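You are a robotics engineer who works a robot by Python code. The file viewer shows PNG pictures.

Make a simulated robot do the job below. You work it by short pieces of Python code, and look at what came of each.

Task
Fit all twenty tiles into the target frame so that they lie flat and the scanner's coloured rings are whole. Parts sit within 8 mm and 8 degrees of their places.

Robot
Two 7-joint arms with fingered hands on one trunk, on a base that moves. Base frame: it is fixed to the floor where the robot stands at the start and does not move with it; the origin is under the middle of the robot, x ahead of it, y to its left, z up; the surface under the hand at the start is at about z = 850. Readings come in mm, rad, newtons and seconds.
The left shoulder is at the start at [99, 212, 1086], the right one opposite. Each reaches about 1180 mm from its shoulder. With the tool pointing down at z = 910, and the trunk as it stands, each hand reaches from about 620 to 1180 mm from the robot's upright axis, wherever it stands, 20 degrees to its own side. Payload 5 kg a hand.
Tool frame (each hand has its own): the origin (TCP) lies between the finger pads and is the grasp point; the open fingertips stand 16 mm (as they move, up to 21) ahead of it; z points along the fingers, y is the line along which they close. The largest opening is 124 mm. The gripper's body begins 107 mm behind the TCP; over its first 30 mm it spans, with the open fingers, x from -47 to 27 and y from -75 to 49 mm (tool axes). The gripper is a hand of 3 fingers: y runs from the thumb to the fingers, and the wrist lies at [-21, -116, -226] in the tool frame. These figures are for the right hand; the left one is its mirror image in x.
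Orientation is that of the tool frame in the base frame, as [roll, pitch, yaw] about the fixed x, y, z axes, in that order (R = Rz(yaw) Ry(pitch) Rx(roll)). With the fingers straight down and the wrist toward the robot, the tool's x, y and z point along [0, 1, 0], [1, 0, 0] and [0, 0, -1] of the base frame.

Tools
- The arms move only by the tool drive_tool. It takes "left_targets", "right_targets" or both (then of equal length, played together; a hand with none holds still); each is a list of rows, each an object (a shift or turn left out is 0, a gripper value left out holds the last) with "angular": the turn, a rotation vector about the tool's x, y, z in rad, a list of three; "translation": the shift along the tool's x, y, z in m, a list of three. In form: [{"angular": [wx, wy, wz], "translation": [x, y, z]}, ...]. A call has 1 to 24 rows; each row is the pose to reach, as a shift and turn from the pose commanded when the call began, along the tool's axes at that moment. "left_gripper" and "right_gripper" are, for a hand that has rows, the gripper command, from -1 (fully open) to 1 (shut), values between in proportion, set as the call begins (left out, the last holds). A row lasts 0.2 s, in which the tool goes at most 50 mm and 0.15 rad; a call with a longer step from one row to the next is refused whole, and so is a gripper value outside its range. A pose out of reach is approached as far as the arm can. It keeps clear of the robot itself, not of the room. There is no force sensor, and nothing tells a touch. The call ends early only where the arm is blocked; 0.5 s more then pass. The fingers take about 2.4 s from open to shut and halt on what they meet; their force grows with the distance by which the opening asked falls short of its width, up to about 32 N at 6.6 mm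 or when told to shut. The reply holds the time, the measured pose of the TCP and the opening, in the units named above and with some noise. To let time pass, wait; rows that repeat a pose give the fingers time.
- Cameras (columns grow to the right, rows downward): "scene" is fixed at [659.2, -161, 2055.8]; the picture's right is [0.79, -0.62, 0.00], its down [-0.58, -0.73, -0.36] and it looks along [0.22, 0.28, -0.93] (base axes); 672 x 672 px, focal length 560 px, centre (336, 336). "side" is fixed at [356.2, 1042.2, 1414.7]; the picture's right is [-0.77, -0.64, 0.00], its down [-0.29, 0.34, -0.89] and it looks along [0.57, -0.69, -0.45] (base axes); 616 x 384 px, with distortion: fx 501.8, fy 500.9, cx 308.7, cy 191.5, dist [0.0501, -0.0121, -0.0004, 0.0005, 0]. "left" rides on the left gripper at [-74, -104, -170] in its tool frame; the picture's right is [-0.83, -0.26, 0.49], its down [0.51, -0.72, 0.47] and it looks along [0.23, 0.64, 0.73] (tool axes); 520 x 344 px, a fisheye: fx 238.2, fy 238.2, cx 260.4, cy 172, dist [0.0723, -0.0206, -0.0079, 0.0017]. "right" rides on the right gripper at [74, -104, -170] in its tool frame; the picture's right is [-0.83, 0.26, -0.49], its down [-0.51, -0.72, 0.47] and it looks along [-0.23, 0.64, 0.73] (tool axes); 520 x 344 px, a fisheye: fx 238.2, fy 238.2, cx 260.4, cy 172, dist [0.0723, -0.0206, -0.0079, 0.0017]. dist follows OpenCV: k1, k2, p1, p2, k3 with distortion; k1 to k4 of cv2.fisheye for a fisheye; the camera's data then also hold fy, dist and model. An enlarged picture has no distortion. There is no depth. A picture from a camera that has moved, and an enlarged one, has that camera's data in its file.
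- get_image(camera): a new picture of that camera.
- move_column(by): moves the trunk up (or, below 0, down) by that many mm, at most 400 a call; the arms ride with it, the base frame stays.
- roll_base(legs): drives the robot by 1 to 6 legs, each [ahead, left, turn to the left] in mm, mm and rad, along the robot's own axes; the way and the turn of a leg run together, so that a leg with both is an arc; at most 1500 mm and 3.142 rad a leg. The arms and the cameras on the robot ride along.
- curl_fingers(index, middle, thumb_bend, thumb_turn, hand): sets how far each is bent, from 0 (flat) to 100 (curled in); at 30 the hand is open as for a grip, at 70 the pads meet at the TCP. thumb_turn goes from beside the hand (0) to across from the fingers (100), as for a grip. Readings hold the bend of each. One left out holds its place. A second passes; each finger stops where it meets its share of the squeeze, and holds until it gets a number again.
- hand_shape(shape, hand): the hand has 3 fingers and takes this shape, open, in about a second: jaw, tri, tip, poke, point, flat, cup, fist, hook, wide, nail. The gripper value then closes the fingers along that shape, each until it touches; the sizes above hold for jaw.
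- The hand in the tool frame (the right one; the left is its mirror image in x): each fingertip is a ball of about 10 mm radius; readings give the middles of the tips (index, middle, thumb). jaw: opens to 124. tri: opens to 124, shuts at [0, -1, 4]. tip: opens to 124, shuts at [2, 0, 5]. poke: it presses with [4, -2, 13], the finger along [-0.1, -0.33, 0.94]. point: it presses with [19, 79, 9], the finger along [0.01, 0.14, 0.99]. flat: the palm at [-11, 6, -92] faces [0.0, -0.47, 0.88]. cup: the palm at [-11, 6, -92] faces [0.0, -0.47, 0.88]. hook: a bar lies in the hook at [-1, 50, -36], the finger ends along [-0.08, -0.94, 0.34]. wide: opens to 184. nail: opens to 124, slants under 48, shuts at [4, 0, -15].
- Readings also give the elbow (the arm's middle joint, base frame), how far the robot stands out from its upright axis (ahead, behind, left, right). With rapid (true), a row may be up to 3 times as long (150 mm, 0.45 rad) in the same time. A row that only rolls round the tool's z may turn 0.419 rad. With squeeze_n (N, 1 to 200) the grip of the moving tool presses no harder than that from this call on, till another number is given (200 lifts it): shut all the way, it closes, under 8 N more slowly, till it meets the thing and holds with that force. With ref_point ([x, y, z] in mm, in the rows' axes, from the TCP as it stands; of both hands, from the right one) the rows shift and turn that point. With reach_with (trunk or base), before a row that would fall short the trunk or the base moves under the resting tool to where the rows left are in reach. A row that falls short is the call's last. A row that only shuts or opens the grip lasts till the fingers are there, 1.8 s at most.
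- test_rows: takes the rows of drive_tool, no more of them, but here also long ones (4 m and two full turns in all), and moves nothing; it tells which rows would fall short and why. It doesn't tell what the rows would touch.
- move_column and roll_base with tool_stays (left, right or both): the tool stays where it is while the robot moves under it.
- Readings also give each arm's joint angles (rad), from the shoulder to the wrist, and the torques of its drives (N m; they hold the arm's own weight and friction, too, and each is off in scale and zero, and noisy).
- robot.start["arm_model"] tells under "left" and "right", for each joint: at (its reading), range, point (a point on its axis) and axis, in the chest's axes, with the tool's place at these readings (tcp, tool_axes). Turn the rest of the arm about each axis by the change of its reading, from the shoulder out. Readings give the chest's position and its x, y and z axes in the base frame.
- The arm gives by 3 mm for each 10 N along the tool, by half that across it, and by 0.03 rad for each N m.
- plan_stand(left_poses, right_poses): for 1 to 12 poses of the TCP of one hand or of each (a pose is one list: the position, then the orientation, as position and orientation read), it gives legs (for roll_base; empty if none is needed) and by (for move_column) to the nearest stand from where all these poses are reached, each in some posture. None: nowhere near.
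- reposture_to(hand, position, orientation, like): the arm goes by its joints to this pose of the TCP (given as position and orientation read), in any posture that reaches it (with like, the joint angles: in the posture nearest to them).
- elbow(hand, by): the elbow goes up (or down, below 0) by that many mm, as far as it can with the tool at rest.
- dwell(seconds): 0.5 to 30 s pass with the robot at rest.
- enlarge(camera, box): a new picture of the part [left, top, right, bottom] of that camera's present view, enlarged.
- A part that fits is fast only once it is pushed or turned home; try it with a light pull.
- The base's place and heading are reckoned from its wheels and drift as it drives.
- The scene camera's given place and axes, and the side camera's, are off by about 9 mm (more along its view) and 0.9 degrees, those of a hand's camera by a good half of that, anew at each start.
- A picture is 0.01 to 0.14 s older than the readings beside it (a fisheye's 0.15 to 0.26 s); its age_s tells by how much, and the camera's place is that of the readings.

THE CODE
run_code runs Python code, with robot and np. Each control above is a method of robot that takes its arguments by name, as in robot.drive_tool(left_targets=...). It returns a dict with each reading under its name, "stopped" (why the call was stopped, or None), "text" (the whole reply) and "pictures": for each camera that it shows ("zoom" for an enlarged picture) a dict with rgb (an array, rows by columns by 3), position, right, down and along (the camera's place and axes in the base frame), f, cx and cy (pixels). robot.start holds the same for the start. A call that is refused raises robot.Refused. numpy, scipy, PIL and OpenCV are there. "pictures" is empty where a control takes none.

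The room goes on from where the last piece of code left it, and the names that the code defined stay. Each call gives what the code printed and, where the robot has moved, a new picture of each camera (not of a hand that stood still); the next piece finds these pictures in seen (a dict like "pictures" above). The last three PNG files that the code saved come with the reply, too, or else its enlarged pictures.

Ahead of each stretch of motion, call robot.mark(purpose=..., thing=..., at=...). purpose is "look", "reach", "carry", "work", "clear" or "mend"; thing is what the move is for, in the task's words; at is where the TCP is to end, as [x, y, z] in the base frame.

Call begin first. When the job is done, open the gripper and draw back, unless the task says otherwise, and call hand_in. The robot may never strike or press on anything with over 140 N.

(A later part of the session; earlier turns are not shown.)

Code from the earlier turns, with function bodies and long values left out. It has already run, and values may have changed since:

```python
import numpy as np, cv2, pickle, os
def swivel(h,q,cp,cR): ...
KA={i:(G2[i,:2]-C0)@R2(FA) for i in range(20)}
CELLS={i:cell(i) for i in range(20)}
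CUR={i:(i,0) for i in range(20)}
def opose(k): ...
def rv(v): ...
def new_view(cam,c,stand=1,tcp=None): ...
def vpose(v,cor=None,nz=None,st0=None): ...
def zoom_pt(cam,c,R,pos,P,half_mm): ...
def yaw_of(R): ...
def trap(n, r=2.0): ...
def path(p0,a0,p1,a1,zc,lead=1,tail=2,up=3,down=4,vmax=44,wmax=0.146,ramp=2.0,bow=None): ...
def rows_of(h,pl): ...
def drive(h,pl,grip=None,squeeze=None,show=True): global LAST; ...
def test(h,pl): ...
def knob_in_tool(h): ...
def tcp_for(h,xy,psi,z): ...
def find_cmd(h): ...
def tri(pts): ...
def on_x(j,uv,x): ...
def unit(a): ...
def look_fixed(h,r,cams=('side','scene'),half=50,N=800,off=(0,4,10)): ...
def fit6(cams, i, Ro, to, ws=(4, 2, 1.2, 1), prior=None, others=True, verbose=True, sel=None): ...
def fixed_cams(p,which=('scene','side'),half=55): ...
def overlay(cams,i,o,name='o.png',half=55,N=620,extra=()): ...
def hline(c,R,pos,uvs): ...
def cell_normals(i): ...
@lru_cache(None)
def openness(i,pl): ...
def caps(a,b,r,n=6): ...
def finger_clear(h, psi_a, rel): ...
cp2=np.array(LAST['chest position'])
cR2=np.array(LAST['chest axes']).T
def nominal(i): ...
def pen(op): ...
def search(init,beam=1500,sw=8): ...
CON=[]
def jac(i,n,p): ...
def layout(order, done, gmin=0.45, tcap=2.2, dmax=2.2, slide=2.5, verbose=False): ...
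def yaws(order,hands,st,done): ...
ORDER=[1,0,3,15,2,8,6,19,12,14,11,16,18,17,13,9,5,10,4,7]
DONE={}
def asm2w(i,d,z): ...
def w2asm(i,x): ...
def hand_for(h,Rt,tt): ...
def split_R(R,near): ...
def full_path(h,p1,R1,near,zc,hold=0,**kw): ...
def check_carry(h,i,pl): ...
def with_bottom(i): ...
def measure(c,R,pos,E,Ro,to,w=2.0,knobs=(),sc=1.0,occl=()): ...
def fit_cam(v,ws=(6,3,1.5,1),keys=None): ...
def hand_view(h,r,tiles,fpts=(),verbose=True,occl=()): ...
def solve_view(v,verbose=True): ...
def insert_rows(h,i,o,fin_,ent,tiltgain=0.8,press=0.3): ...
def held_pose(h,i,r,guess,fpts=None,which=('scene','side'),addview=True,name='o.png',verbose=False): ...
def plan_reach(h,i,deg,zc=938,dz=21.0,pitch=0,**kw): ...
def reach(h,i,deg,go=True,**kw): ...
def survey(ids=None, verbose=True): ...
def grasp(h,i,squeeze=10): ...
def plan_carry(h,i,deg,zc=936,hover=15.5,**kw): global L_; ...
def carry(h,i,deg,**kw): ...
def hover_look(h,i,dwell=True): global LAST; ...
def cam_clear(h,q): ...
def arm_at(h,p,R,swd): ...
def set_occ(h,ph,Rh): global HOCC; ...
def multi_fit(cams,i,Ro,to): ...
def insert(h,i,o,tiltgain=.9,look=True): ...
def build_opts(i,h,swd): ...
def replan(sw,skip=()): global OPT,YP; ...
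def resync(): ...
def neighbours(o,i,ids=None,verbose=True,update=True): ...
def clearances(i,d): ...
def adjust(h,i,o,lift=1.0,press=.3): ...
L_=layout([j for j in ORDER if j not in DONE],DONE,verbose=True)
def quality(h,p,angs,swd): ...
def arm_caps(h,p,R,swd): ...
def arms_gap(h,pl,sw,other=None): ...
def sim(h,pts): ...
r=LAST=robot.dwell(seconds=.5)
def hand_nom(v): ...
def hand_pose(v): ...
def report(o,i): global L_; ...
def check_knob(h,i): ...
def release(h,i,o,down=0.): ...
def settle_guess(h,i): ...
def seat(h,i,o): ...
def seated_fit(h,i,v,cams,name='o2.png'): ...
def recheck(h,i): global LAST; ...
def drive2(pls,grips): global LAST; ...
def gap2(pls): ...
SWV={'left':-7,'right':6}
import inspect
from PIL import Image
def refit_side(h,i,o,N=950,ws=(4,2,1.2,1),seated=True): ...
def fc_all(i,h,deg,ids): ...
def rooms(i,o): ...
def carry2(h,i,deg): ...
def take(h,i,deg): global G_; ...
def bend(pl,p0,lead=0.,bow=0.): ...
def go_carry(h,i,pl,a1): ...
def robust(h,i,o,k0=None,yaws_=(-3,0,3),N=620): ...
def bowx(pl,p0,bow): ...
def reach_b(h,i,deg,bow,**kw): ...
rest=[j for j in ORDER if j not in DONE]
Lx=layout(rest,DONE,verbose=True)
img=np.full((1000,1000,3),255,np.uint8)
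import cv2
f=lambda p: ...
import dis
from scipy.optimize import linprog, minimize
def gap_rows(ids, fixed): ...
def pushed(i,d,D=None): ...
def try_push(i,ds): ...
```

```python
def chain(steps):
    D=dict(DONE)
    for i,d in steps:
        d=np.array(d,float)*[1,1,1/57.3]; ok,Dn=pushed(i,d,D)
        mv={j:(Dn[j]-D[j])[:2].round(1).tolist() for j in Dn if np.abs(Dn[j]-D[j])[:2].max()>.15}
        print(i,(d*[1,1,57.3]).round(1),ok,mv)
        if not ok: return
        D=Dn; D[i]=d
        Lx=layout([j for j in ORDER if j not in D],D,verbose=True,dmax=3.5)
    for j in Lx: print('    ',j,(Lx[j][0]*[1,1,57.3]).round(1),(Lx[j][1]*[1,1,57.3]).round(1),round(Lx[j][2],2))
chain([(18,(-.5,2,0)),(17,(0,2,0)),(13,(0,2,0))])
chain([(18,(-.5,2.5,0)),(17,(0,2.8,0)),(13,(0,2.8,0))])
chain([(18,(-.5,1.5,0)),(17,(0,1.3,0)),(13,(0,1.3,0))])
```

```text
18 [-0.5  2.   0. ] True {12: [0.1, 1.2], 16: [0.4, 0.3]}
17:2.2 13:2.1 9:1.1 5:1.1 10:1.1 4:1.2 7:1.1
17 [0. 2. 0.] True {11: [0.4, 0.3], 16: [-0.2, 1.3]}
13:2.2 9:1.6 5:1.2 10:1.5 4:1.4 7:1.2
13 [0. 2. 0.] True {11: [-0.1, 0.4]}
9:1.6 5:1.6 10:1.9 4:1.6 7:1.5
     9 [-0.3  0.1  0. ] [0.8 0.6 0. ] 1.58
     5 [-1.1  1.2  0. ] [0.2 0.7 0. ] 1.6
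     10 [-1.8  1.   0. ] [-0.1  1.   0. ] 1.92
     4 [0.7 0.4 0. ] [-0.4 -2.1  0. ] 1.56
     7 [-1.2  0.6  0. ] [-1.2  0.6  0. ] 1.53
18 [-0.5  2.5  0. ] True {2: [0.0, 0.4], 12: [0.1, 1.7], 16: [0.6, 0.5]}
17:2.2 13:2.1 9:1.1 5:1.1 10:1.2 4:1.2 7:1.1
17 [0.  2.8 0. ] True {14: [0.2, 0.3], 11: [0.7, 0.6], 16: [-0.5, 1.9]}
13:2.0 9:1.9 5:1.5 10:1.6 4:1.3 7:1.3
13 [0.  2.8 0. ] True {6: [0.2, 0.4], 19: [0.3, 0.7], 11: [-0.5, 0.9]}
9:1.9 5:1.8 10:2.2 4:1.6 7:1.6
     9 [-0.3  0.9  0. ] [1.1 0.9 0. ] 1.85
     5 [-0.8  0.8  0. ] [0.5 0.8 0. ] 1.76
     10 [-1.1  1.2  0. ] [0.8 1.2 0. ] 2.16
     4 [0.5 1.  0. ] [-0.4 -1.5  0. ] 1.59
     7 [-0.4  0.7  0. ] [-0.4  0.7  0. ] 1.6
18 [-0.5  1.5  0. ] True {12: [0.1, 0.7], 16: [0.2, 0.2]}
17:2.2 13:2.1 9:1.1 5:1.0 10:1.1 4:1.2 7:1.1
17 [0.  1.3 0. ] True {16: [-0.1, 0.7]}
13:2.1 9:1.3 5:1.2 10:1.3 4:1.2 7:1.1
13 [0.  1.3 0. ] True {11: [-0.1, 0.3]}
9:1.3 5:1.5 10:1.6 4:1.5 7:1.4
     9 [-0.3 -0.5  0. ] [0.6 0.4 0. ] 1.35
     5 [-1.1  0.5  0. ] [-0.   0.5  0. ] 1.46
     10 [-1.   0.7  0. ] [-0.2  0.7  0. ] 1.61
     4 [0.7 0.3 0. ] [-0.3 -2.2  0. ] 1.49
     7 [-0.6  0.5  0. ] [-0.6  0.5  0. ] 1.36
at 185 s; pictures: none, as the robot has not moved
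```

```python
FIN={18:(-.5,2.2,0),17:(0,2.2,0),13:(0,2.2,0)}
def setfin(i,d=None):
    d=np.array(FIN[i] if d is None else d,float)*[1,1,1/57.3]; L_[i]=(d,L_[i][1],L_[i][2])
o=take('right',18,109)
```

```text
tips [[9.1, 7.6, 3.9], [-15.9, 9.4, 5.4], [0.9, -13.8, 3.8]] opening 2.4
  in hand [-3.9 -0.3 19.4] tilt [ 1.5 -2.3] turned -4.3 shift [ 0.2 -0.1  2. ] n [112] frac 0.98
18:1.3 17:2.2 13:2.0 9:1.0 5:0.9 10:1.0 4:1.2 7:1.1
carry right 18 19 rows to 109 deg; clear 18.9; every row is in reach final [-0.43  0.08  0.08] entry [ 0.41 -2.42]
  arms, wall (312, 391)
right t 191.3 pos [655.1 143.2 901.8] err [-0.4 -0.6 -0.8] [ 4.3 -0.9 -3.5] open 3.0 elbow [ 608. -390. 1192.] q [ 1.71  0.87 -1.68  2.23  1.68 -0.86 -0.7 ] chest z 1292.5
  swivel 0 cam [ 27. 108.]
BA rms 0.143 Z {'T': np.float64(861.79), 'F': np.float64(867.74), 'P': np.float64(867.74)} sdZ 0.92 sc 0.9976 F [762.36 217.96] -4.85 [0.27 0.26]
  tile 18 t [660.36 146.82 885.42] yaw -10.26 tilt [ 3.04 -0.85] n [96] frac 0.99 rms 0.08 sd [0.42 0.75 0.34] [0.09 0.37 0.69]
  tile 18 t [660.18 147.66 883.57] yaw -9.48 tilt [ 1.77 -1.32] n [94, 7, 122] frac 0.97 rms 0.16 sd [0.2  0.37 0.11] [0.03 0.05 0.06]
  frame pts 779 nz [-0.3  2.1  0.7 -0.2 -0.1 -0.1] in hand [-4.2 -0.3 20.3] [2.1 1.4] asm [ 0.67 -1.21 -4.63] height 15.82
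  nb 12 [0, 64] frac 0.98 sd 0.43 asm [-0.62 -0.19 -0.25] was [-0.59 -0.15 -0.06] 
  nb 16 [6, 51] frac 1.00 sd 0.47 asm [-0.25 -0.71 -1.03] was [-0.34 -0.57 -0.99] 
  entry [ 0.45 -2.52  0.03] room 1.3 final [-0.36 -0.02  0.03] error [ 0.22  1.3  -4.66] tilt [ 1.8 -1.3] hand-only diff [ 0.18 -0.84  1.85] true-cmd [1.  1.9 1.3]
at 192 s; pictures: scene, right, side, g.png, o.png
```

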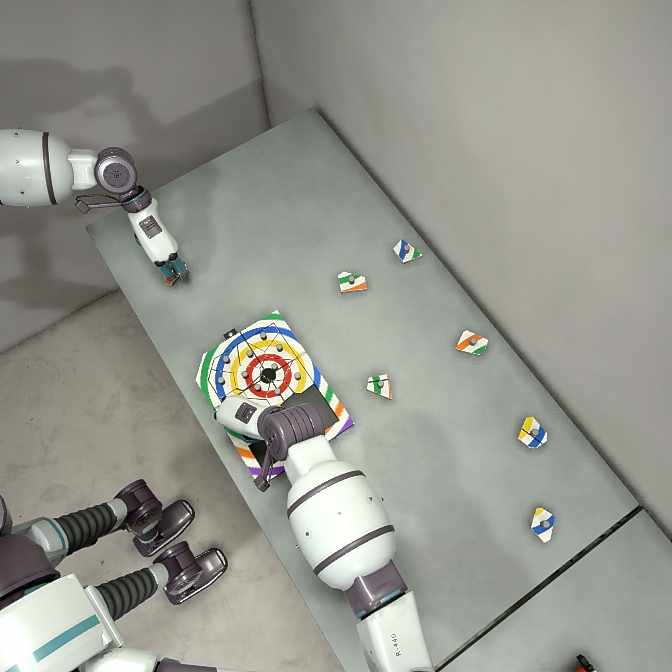

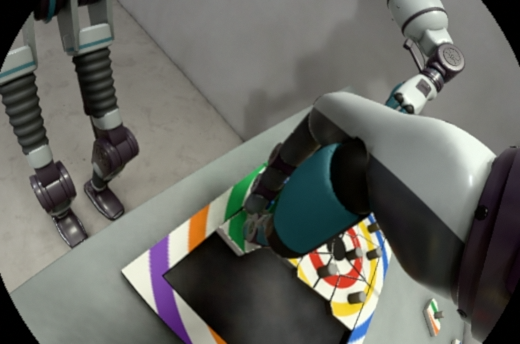

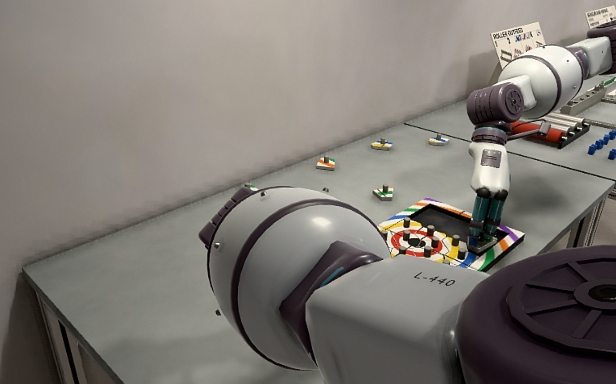

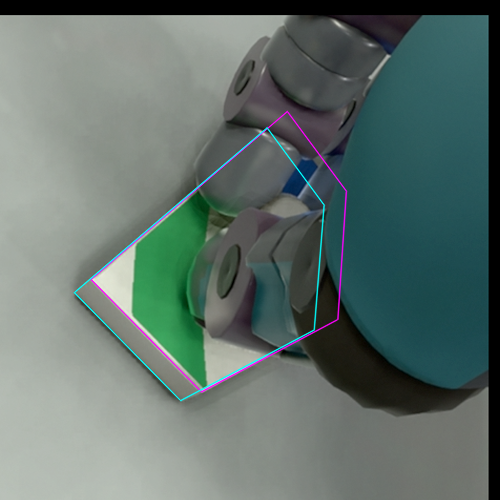

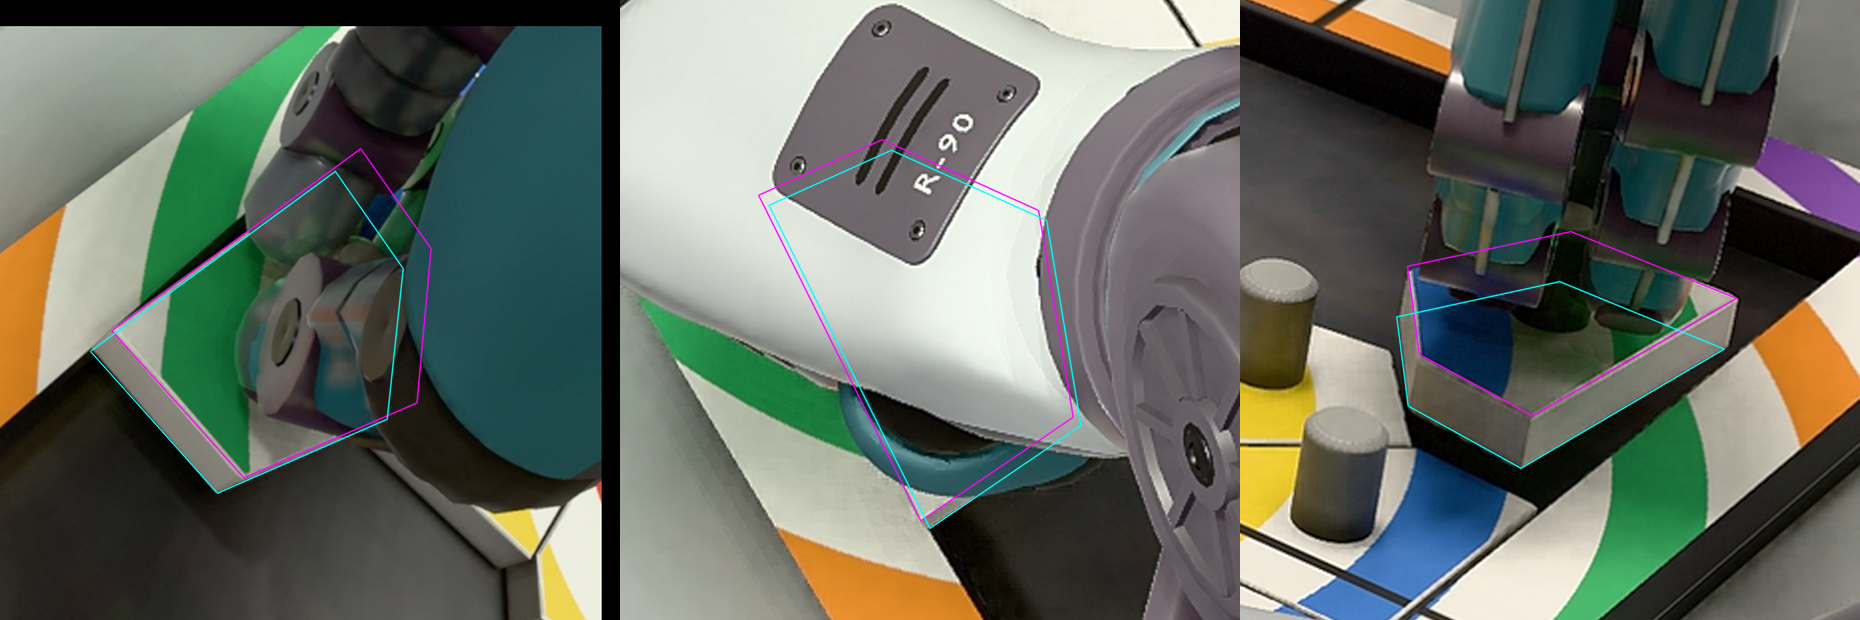

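```python
L_[18]=(np.array([-.4,2.2,0]),np.array([1.6,-5.5,0]),2.4)
print(clearances(18,L_[18][1]))
o2=seat('right',18,o)
```

```text
{12: [6.2, 6.1], 16: [2.8, 2.2], 'w': [2.5, 2.4]}
right t 193.6 pos [654.8 148.  887. ] err [-0.6  0.5  1.1] [ 5.3 -0.7 -1. ] open 3.1 elbow [ 621. -374. 1181.] q [ 1.69  0.82 -1.68  2.18  1.72 -0.92 -0.78] chest z 1292.5
  seated 18 asm [ 0.62  1.86 -0.51] height 2.48 (by grip 1.43) tilt [ 1.1 -0. ] n [95, 42] frac 0.96 rms 0.08 slip [0.2 0.1 1.1]
  nb 12 [0, 57] frac 0.96 sd 0.48 asm [-0.5   1.25 -0.48] was [-0.62 -0.19 -0.25] 
  nb 16 [13, 33] frac 1.00 sd 0.62 asm [ 0.83  0.08 -0.52] was [-0.25 -0.71 -1.03] 
  off target [ 1.02 -0.34 -0.51] gaps {12: [0.3, 0.3], 16: [0.1, 0.1], 'w': [1.8, 1.2]}
at 194 s; pictures: scene, right, side, o2.png
```

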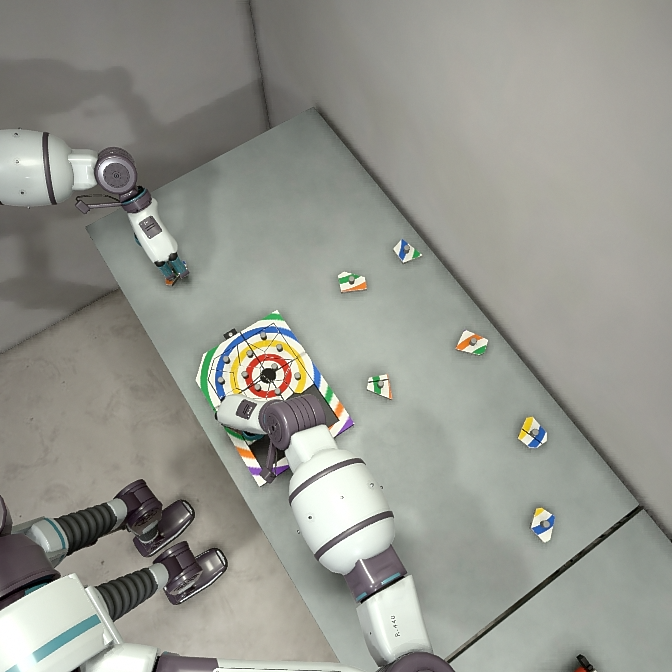

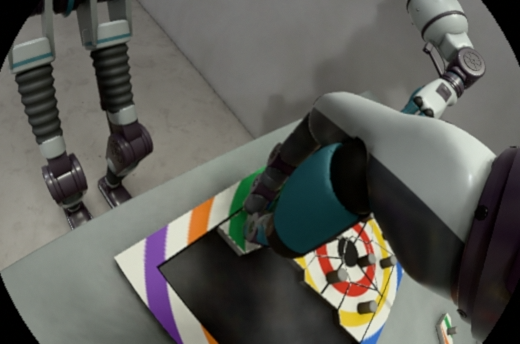

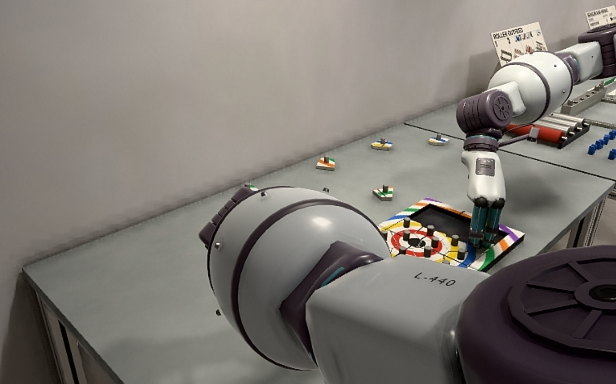

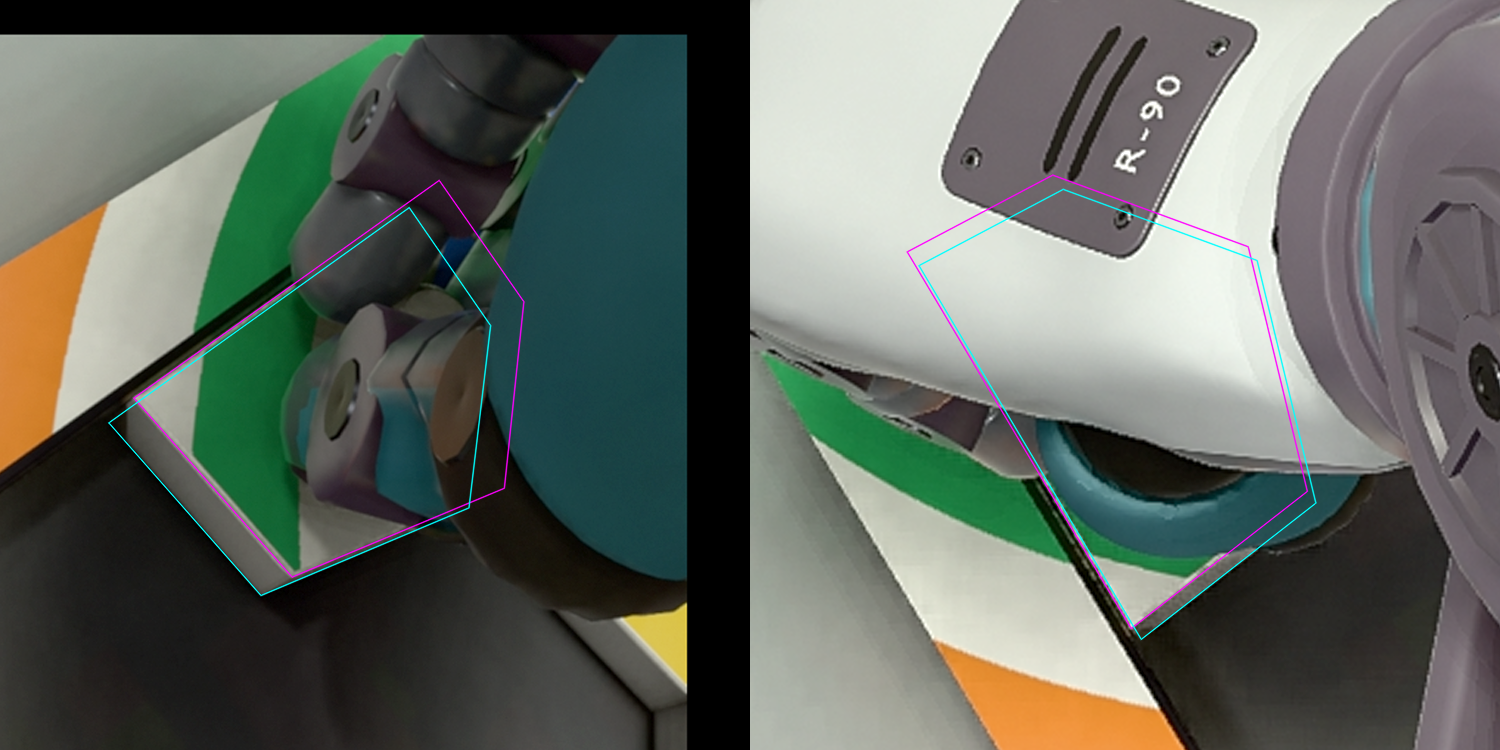

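```python
o3=refit_side('right',18,o2)
```

```text
tile 18 t [660.25 151.95 867.88] yaw -4.79 tilt [0.95 0.27] n [101, 55] frac 0.87 rms 0.12 sd [0.2  0.38 0.12] [0.04 0.07 0.08]
  asm [0.38 3.07 0.06] height 0.13 in hand [-4.8  0.9 21.6] gaps {12: [-0.7, -0.9], 16: [-0.3, -0.6], 'w': [1.3, 1.2]}
at 194 s; pictures: o.png
```

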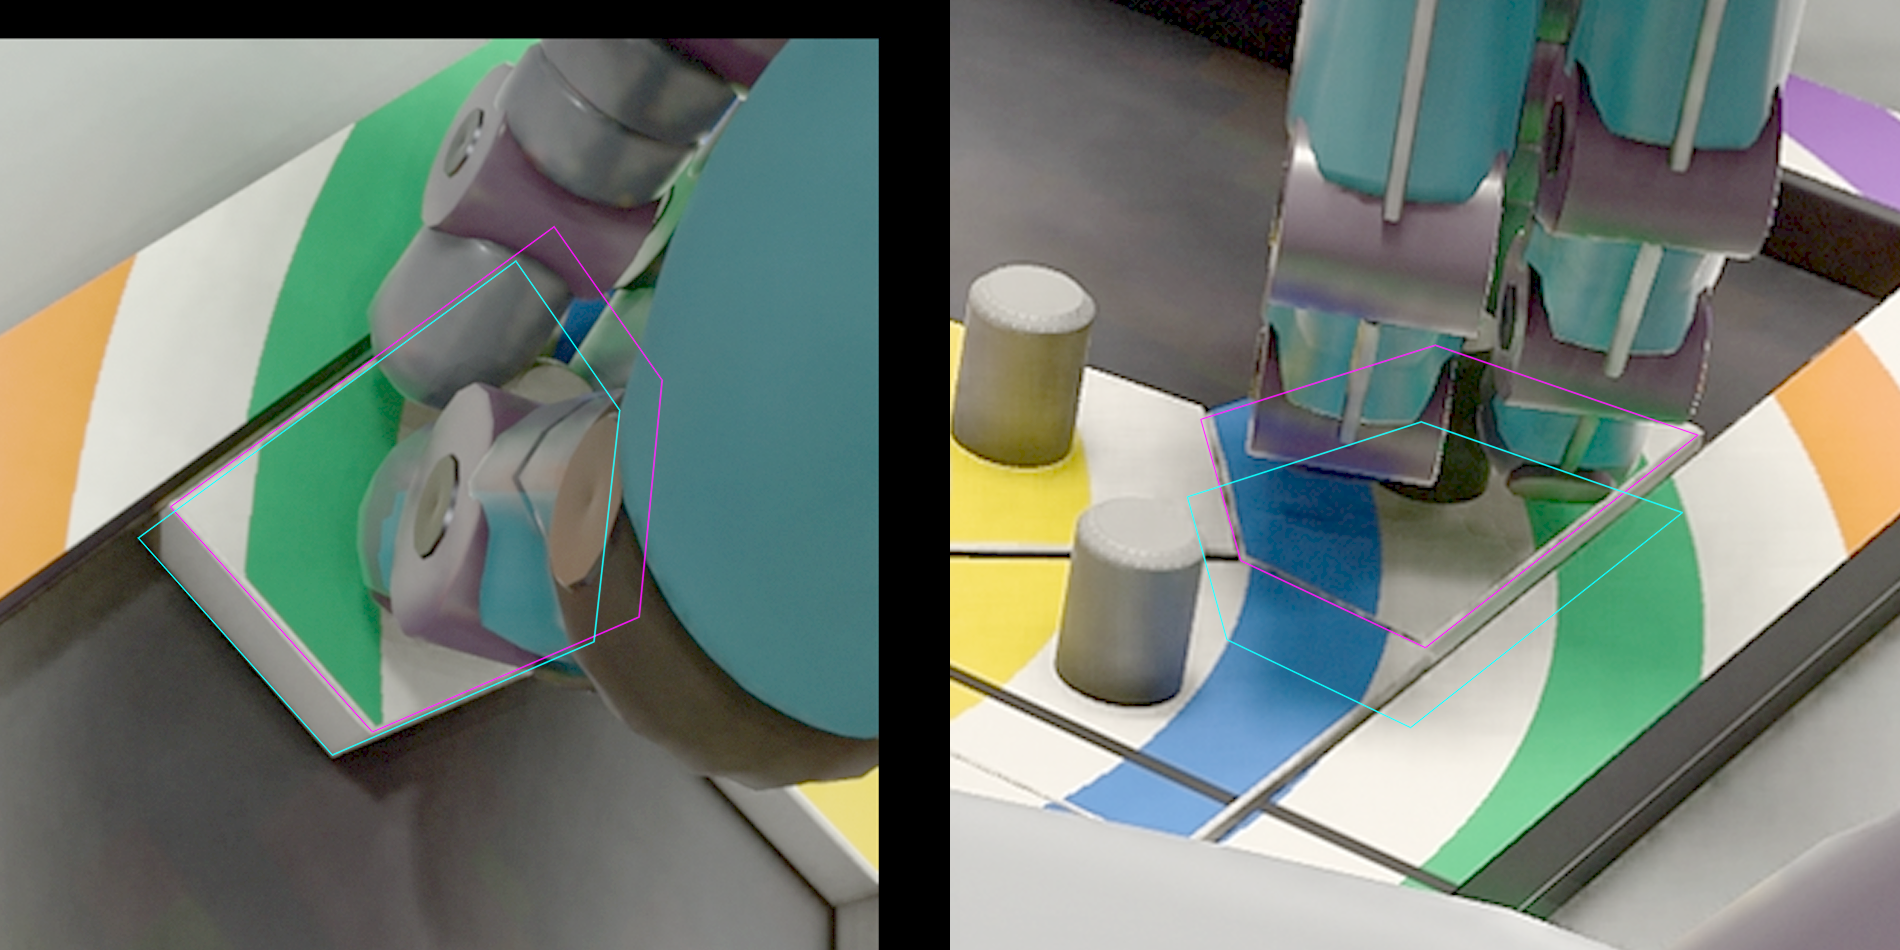

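```python
o2=dict(o3); o2['t']=o3['t']-[0,.8,0]
pl=reach('right',17,55,go=False)
release('right',18,o2)
r=reach('right',17,55); k=check_knob('right',17); survey()
```

```text
reach right 17 22 rows; every row is in reach
reach right 17 22 rows; every row is in reach
right t 200.5 pos [1009.7 -382.9  883.1] err [ 0.2 -1.1  1.1] [ 2.2  2.1 -2.7] open 18.3 elbow [ 532. -453. 1213.] q [ 1.69  1.07 -1.52  1.06  2.17 -1.03 -1.22] chest z 1291.3
  knob in tool [-7.   8.3 33.5] n [96] frac 0.94 swivel 6 cam [57. 95.]
  placed 1 278 0.08 moved [ 0.04  0.03 -0.  ] asm [-0.42  0.86  0.12]
  placed 0 244 0.07 moved [0.01 0.   0.  ] asm [0.82 0.21 0.3 ]
  placed 3 286 0.12 moved [ 0. -0. -0.] asm [0.73 0.83 0.08]
  placed 15 268 0.08 moved [-0.  0. -0.] asm [0.84 0.04 0.03]
  placed 2 277 0.10 moved [ 0.13  0.61 -0.76] asm [-0.    0.79  0.06]
  placed 8 231 0.07 moved [-0.   -0.01  0.01] asm [0.48 1.89 0.31]
  placed 6 252 0.06 moved [0. 0. 0.] asm [0.19 0.13 0.  ]
  placed 19 289 0.08 moved [0. 0. 0.] asm [ 0.82 -0.17 -0.05]
  placed 12 262 0.11 moved [ 0.01  0.13 -0.  ] asm [-0.5   1.38 -0.49]
  placed 14 177 0.14 moved [ 0.2   0.23 -0.54] asm [-0.31  0.51  0.23]
  placed 11 241 0.08 moved [0.27 0.02 0.27] asm [ 0.04  0.29 -1.47]
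  placed 16 208 0.19 moved [-0.27  0.51 -0.18] asm [ 0.51  0.56 -0.71]
  placed 18 215 0.08 moved [ 0.1  -0.05 -0.5 ] asm [ 0.55  2.23 -0.45]
at 200 s; pictures: scene, right, side, k.png
```

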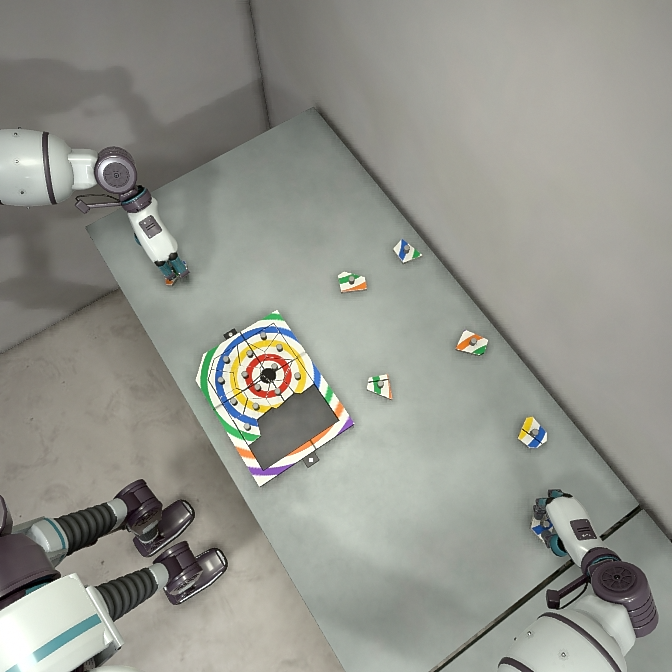

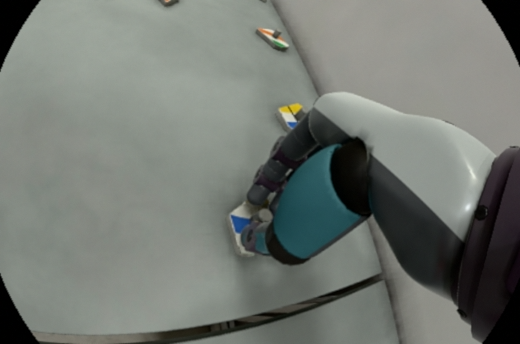

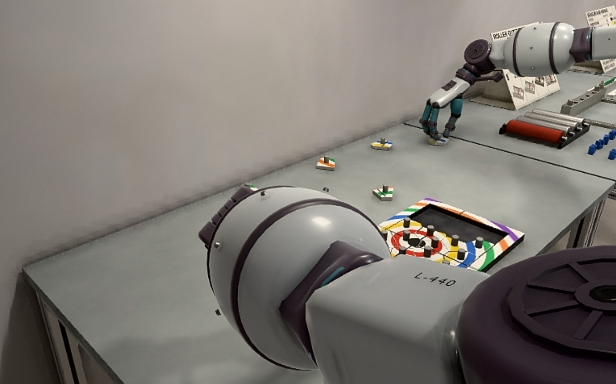

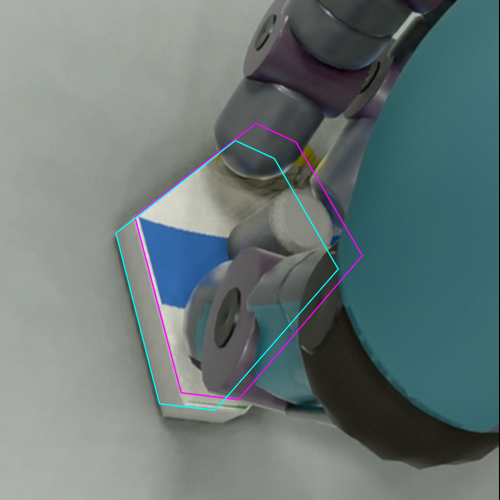

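```python
def check_knob(h,i):
    r=LAST; c=robot.get_image(camera=h)['pictures'][h]; v=new_view(h,c,1,np.array(r[h+'_position'],float)); R,pos=vpose(v); ph,Rh=hand_pose(v)
    Ro,to=opose(CUR[i]); z=zoom_pt(h,c,R,pos,to,60); set_occ(h,ph,Rh); out=[]
    for dx in ([0,0],[2,0],[-2,0],[0,2],[0,-2]):
        q=fit6([(z,R,pos)],i,Ro,to+np.r_[dx,0],ws=(4,2.5,1.5,1),prior=(Ro,to,np.r_[.005,.005,.03,4,4,.4]),verbose=False)
        if q is not None: out.append(q)
    set_occ(None,0,0)
    if not out: print('  knob not seen'); return None
    o=max(out,key=lambda q:sum(q['n'])); k=(o['t']-ph)@Rh
    cams=[(z,R,pos)]+fixed_cams(to,('side',)); overlay(cams,i,o,'k.png',N=500)
    print('  knob in tool',k.round(1),'model',((to-ph)@Rh).round(1),'n',o['n'],'frac %.2f'%o['frac'],'swivel %.0f'%np.degrees(swivel(h,np.array(r[h+'_joint angles']),cp2,cR2)),'cam',np.round(cam_clear(h,np.array(r[h+'_joint angles']))))
    return k
k=check_knob('right',17)
```

```text
knob in tool [-4.3  2.4 22.4] model [-2.1  1.1 22.7] n [110] frac 1.00 swivel 6 cam [57. 95.]
at 200 s; pictures: k.png
```

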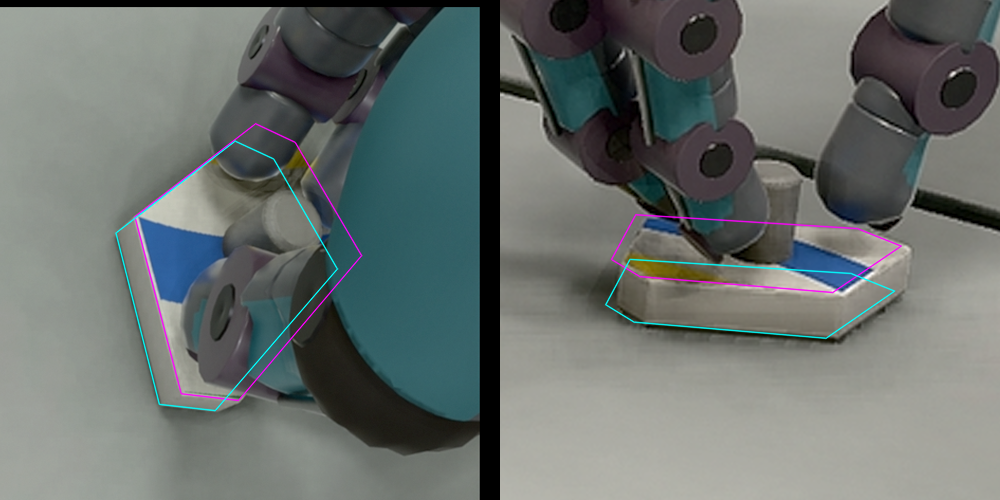

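```python
o=take('right',17,35)
```

```text
tips [[8.1, 6.5, 5.1], [-16.1, 11.9, 4.4], [0.1, -12.7, 2.8]] opening 3.0
  in hand [-5.   1.9 20.8] tilt [ 1.7 -0.9] turned 0.3 shift [1.4 0.4 0.9] n [99] frac 1.00
17:1.9 13:2.1 9:1.2 5:1.2 10:1.3 4:1.2 7:1.1
carry right 17 18 rows to 34 deg; clear 16.3; every row is in reach final [ 0.04  0.88 -0.45] entry [ 0.33 -1.62]
  arms, wall (332, 157)
right t 206.1 pos [698.9 133.2 903.3] err [ 0.2  0.9 -0.6] [2.7 4.5 5.1] open 2.6 elbow [ 587. -395. 1160.] q [ 1.61  0.89 -1.66  2.47  0.52 -1.18  1.15] chest z 1291.9
  swivel -3 cam [-91.  63.]
BA rms 0.143 Z {'T': np.float64(861.79), 'F': np.float64(867.74), 'P': np.float64(867.74)} sdZ 0.92 sc 0.9976 F [762.36 217.95] -4.85 [0.26 0.26]
  tile 17 t [704.82 132.38 884.9 ] yaw -2.79 tilt [ 0.32 -1.69] n [88] frac 1.00 rms 0.04 sd [0.81 0.53 0.46] [0.26 0.1  0.49]
  tile 17 t [705.16 132.14 883.83] yaw -3.49 tilt [-0.4 -0.1] n [89, 57, 102] frac 0.96 rms 0.13 sd [0.19 0.11 0.11] [0.04 0.03 0.05]
  frame pts 1211 nz [-0.1 -0.7 -1.5 -0.1  0.2 -0.1] in hand [-5.1  1.7 21.2] [0.9 2.4] asm [ 1.08 -0.21  1.36] height 16.09
  nb 11 [98, 116] frac 0.93 sd 0.21 asm [ 0.01  0.35 -1.6 ] was [ 0.04  0.29 -1.47] 
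  nb 16 [147, 0] frac 0.74 sd 0.26 asm [ 0.65  0.65 -0.62] was [ 0.51  0.56 -0.71] not used
  nb 18 [208, 33] frac 0.98 sd 0.14 asm [ 0.59  2.39 -0.44] was [ 0.55  2.23 -0.45] 
  entry [ 0.32 -1.62 -0.44] room 1.9 final [ 0.04  0.88 -0.44] error [0.77 1.41 1.8 ] tilt [-0.4 -0.1] hand-only diff [-0.34  0.24  1.06] true-cmd [1.7 2.4 1.1]
at 207 s; pictures: scene, right, side, g.png, o.png
```

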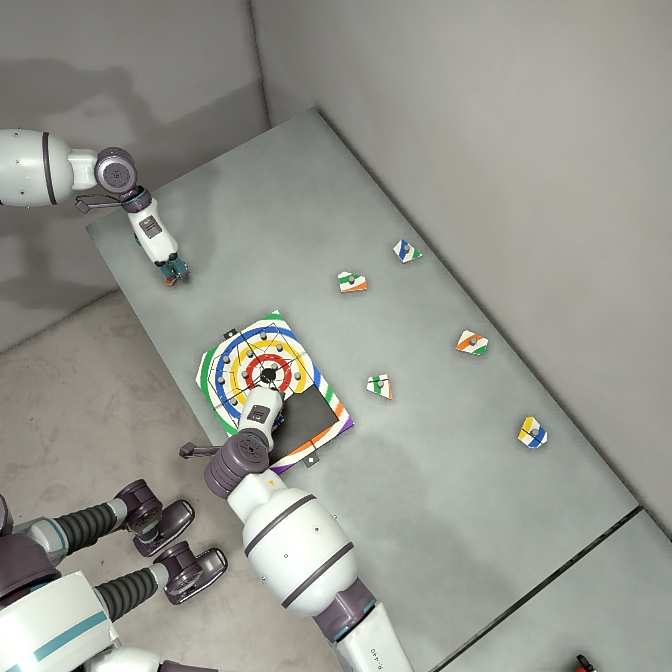

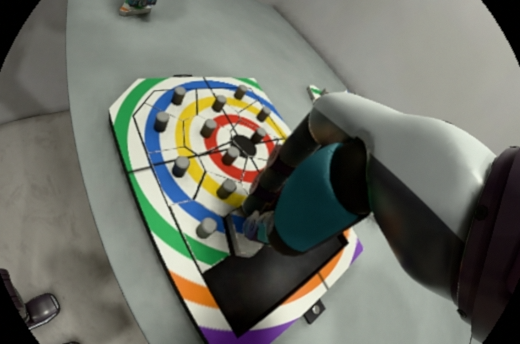

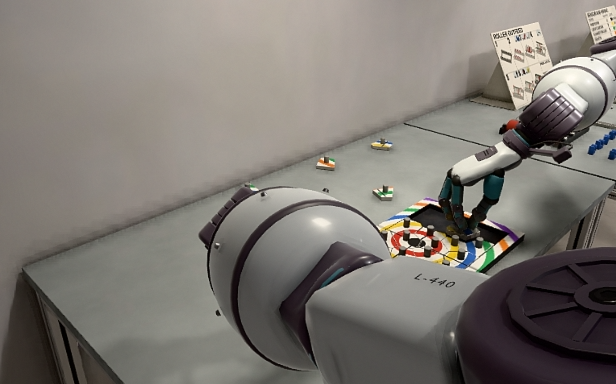

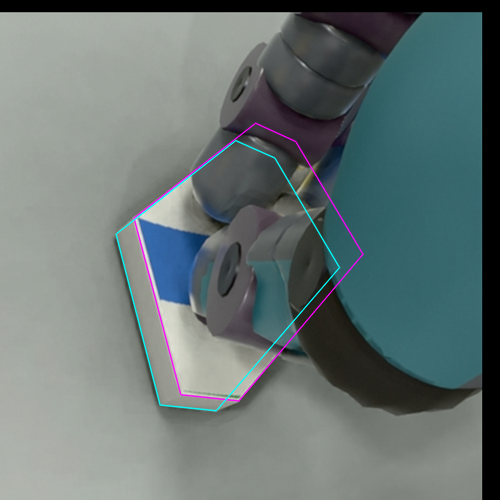

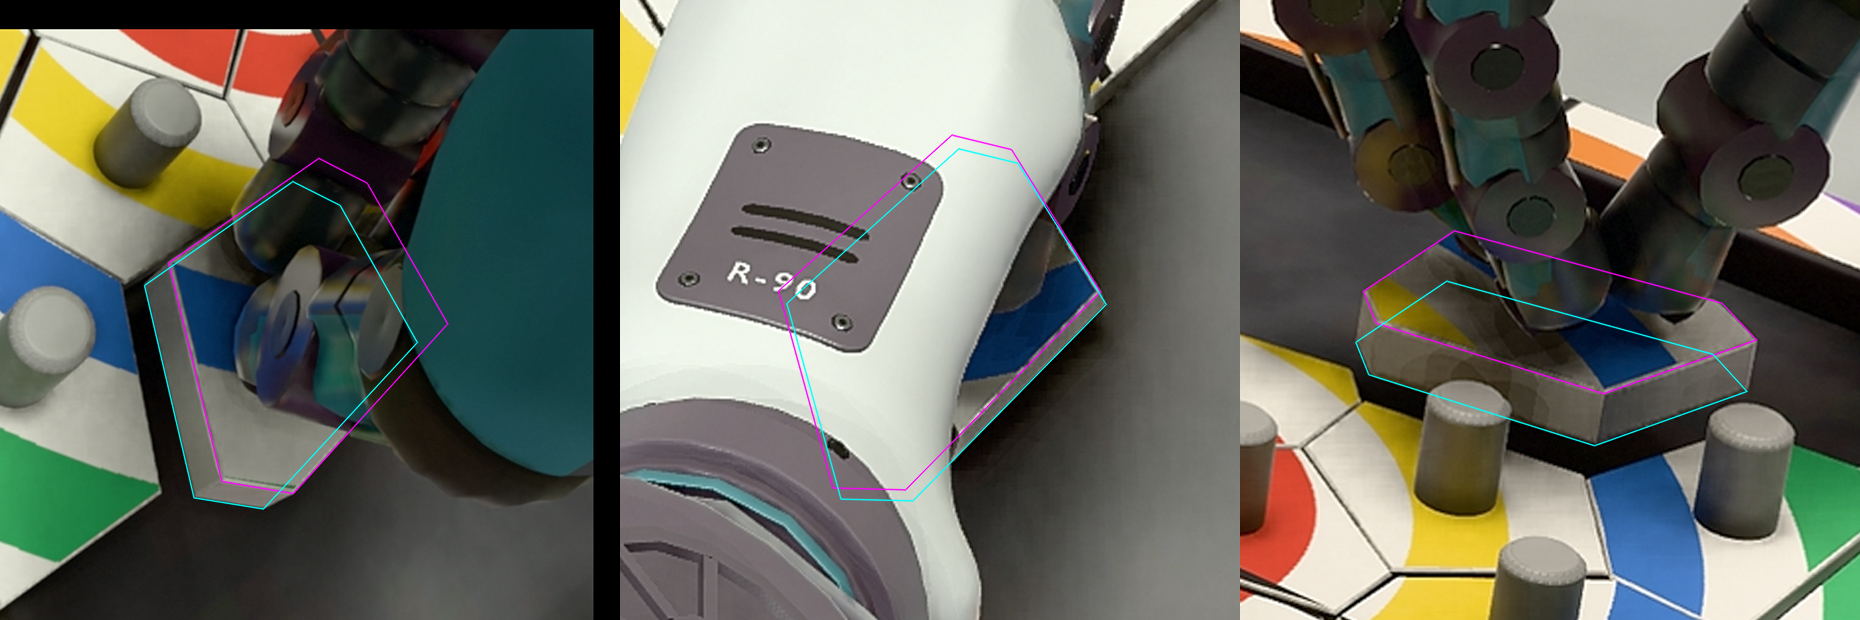

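```python
for e in ([.32,-1.62,0],[.6,-2.8,0],[.8,-3.5,0]): print(e,clearances(17,np.array(e)))
chain([(17,(0.3,2.2,0)),(13,(0,2.2,0))])
chain([(17,(0.3,2.8,0)),(13,(0,2.6,0))])
chain([(17,(0.3,3.4,0)),(13,(0,3.2,0))])
```

```text
[0.32, -1.62, 0] {16: [3.3, 2.8], 18: [1.8, 2.1], 11: [2.1, 1.8]}
[0.6, -2.8, 0] {16: [4.5, 4.0], 18: [2.4, 2.7], 11: [2.7, 2.4]}
[0.8, -3.5, 0] {16: [5.2, 4.7], 18: [2.8, 3.1], 11: [3.0, 2.7]}
17 [0.3 2.2 0. ] True {11: [0.5, 0.4], 16: [-0.1, 0.7]}
13:1.9 9:1.7 5:1.4 10:1.6 4:1.2 7:1.2
13 [0.  2.2 0. ] True {19: [0.2, 0.2], 11: [-0.2, 0.5]}
9:1.7 5:1.6 10:2.0 4:1.6 7:1.6
     9 [-0.3  0.8  0. ] [1.  0.8 0. ] 1.73
     5 [-1.   1.6  0. ] [0.4 0.7 0. ] 1.61
     10 [-1.9  1.1  0. ] [-0.1  1.1  0. ] 2.02
     4 [0.7 0.5 0. ] [-0.4 -2.   0. ] 1.57
     7 [-1.3  0.7  0. ] [-1.3  0.7  0. ] 1.6
17 [0.3 2.8 0. ] True {14: [0.2, 0.2], 11: [0.7, 0.6], 16: [-0.4, 1.2]}
13:1.8 9:1.9 5:1.4 10:1.6 4:1.4 7:1.3
13 [0.  2.6 0. ] True {6: [0.2, 0.4], 19: [0.3, 0.5], 11: [-0.4, 0.7]}
9:1.9 5:1.7 10:2.1 4:1.6 7:1.6
     9 [-0.3  1.   0. ] [1.2 1.  0. ] 1.93
     5 [-0.8  0.8  0. ] [0.5 0.8 0. ] 1.7
     10 [-1.2  1.2  0. ] [0.7 1.2 0. ] 2.08
     4 [0.7 0.8 0. ] [-0.4 -1.7  0. ] 1.59
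     7 [-0.6  0.7  0. ] [-0.6  0.7  0. ] 1.6
17 [0.3 3.4 0. ] True {6: [0.1, 0.3], 14: [0.4, 0.5], 11: [1.0, 0.8], 16: [-0.7, 1.8]}
13:1.7 9:2.1 5:1.4 10:1.6 4:1.6 7:1.4
13 [0.  3.2 0. ] True {6: [0.3, 0.7], 19: [0.3, 1.1], 11: [-0.7, 1.2]}
9:2.1 5:1.8 10:2.2 4:1.6 7:1.6
     9 [-0.3  1.2 -0. ] [ 1.4  1.2 -0. ] 2.11
     5 [-0.7  0.9 -0. ] [ 0.6  0.9 -0. ] 1.84
     10 [-1.1  1.3 -0. ] [ 1.   1.3 -0. ] 2.2
     4 [-0.2  1.3  0. ] [-0.4 -1.2  0. ] 1.6
     7 [-0.4  0.7  0. ] [-0.4  0.7  0. ] 1.6
at 207 s; pictures: none, as the robot has not moved
```

```python
L_[17]=(np.array([.3,2.8,0]),np.array([.6,-2.8,0]),2.4)
o2=seat('right',17,o)
```

```text
right t 208.5 pos [698.3 136.8 888.2] err [0.1 1.4 1.4] [-3.9  1.7  4.8] open 2.9 elbow [ 588. -394. 1148.] q [ 1.57  0.87 -1.67  2.45  0.47 -1.19  1.18] chest z 1291.9
  seated 17 asm [ 0.46  1.87 -0.41] height 0.23 (by grip -0.45) tilt [ 0.3 -1.1] n [58, 51] frac 0.98 rms 0.09 slip [-0.2 -0.1  0.7]
  nb 11 [77, 126] frac 1.00 sd 0.22 asm [ 0.37  0.79 -1.51] was [ 0.01  0.35 -1.6 ] 
  nb 16 [142, 1] frac 0.92 sd 0.38 asm [0.43 1.38 0.24] was [ 0.51  0.56 -0.71] 
  nb 18 [198, 37] frac 0.97 sd 0.14 asm [ 0.56  2.42 -0.47] was [ 0.59  2.39 -0.44] 
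  off target [ 0.16 -0.93 -0.41] gaps {16: [0.3, 0.8], 18: [1.0, 1.0], 11: [0.3, 0.1]}
at 209 s; pictures: scene, right, side, o2.png
```

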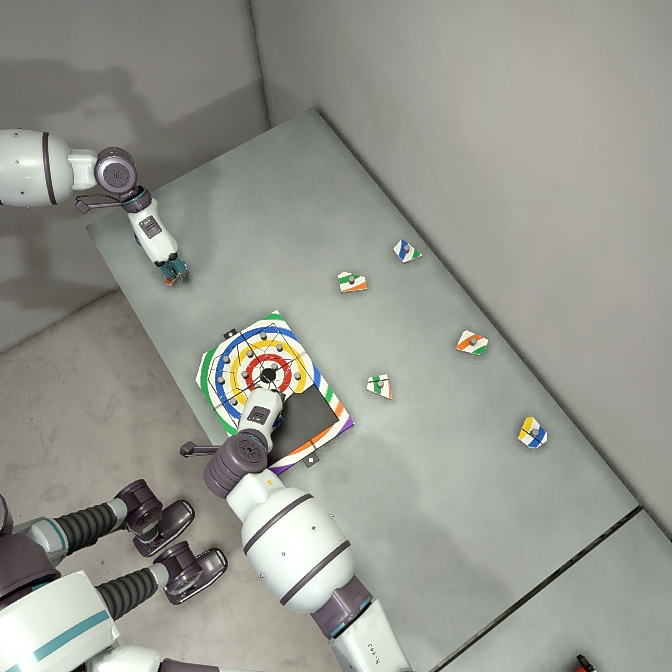

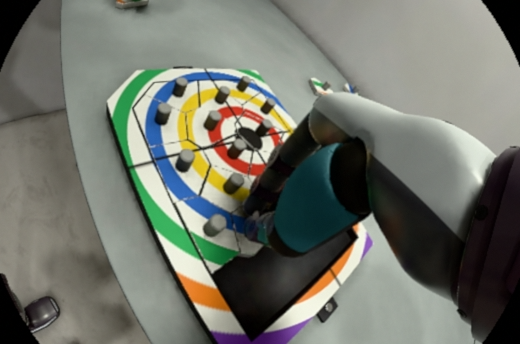

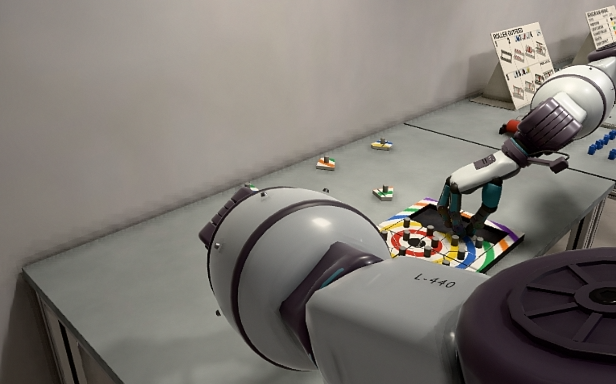

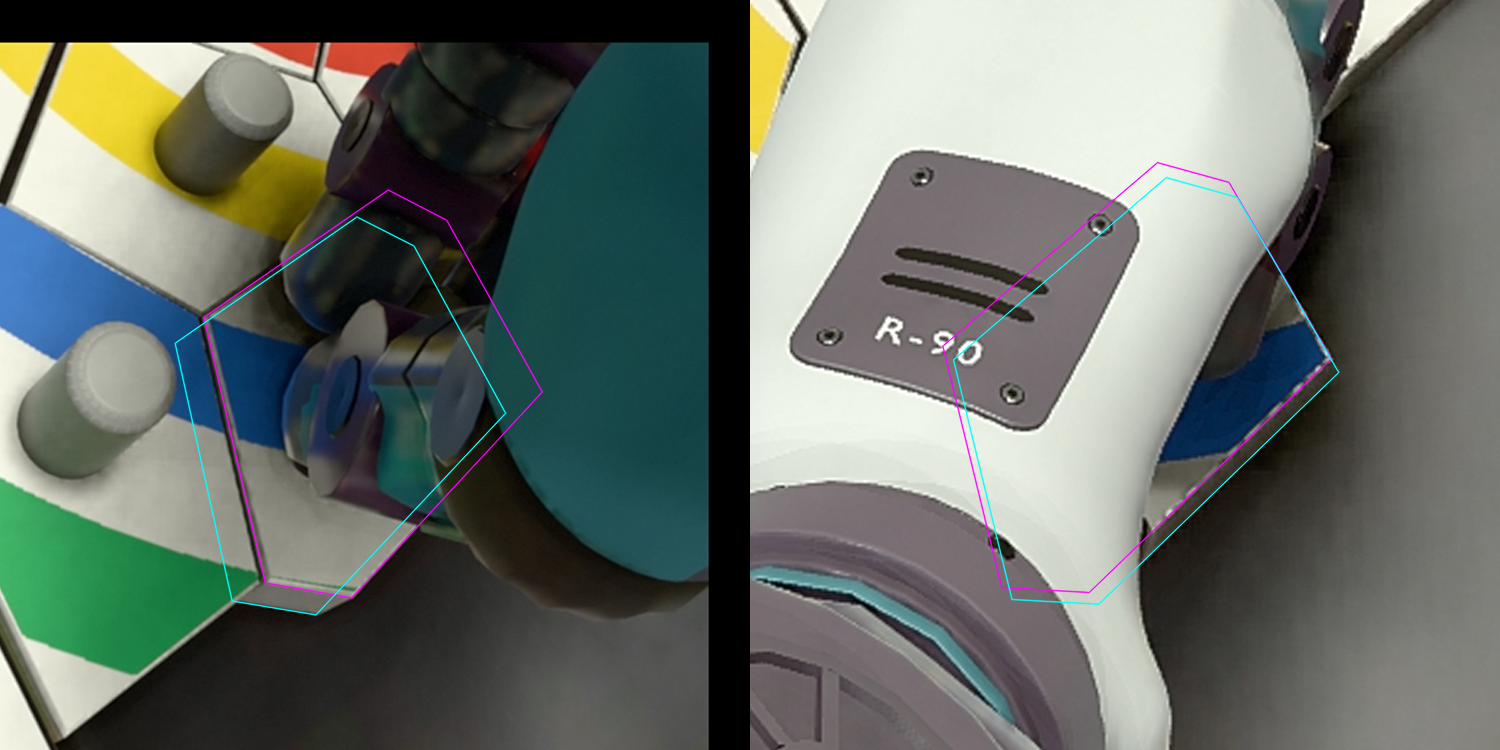

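```python
replan({'left':-9,'right':SWV['right']},skip=[17])
pl=reach('right',13,55,go=False)
assert test('right',pl).startswith('every')
release('right',17,o2)
r=reach('right',13,55); survey(); k=check_knob('right',13)
```

```text
13 right 50 > 36 fingers 9.0 [  0.55   0.39 110.   110.  ]
9 right -40 > 114 fingers 9.0 [  0.64   0.58 110.    98.95]
5 left -90 > -59 fingers 9.0 [  0.7    0.46  75.68 110.  ]
10 left -10 > -78 fingers 8.0 [  0.68   0.79 110.   110.  ]
4 left 20 > 4 fingers 9.0 [  0.67   0.34 110.   110.  ]
7 left -40 > -17 fingers 9.0 [  1.11   0.55 110.   110.  ]
reach right 13 20 rows; every row is in reach
reach right 13 20 rows; every row is in reach
right t 214.8 pos [1123.4 -238.8  881.3] err [-2.  -0.6 -0.7] [ 1.  -3.1 -2.7] open 18.9 elbow [ 641. -351. 1192.] q [ 1.71  0.76 -1.47  0.86  2.05 -1.01 -1.08] chest z 1291.8
  placed 1 278 0.08 moved [ 0.  0. -0.] asm [-0.42  0.86  0.12]
  placed 0 244 0.07 moved [-0.  0. -0.] asm [0.82 0.22 0.3 ]
  placed 3 288 0.12 moved [ 0. -0. -0.] asm [0.74 0.83 0.07]
  placed 15 271 0.08 moved [ 0.   -0.01 -0.  ] asm [0.84 0.04 0.03]
  placed 2 277 0.10 moved [-0.   -0.    0.01] asm [-0.01  0.79  0.07]
  placed 8 229 0.07 moved [ 0. -0.  0.] asm [0.48 1.89 0.31]
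  placed 6 251 0.09 moved [0.01 0.01 0.01] asm [0.19 0.14 0.01]
  placed 19 290 0.08 moved [-0. -0. -0.] asm [ 0.82 -0.17 -0.05]
  placed 12 261 0.11 moved [ 0.    0.01 -0.02] asm [-0.49  1.38 -0.51]
  placed 14 177 0.15 moved [ 0.02  0.06 -0.08] asm [-0.3   0.57  0.15]
  placed 11 241 0.07 moved [ 0.05 -0.08  0.22] asm [ 0.43  0.71 -1.29]
  placed 16 207 0.19 moved [-0.07 -0.43 -0.57] asm [ 0.4   0.95 -0.33]
  placed 18 215 0.08 moved [-0.03 -0.18  0.02] asm [ 0.55  2.24 -0.45]
  placed 17 225 0.09 moved [-0.25 -0.49  0.5 ] asm [0.25 1.36 0.09]
  knob in tool [-4.3  1.8 21.4] model [-3.6  2.  21.1] n [129] frac 0.99 swivel -0 cam [53. 97.]
at 215 s; pictures: scene, right, side, k.png
```

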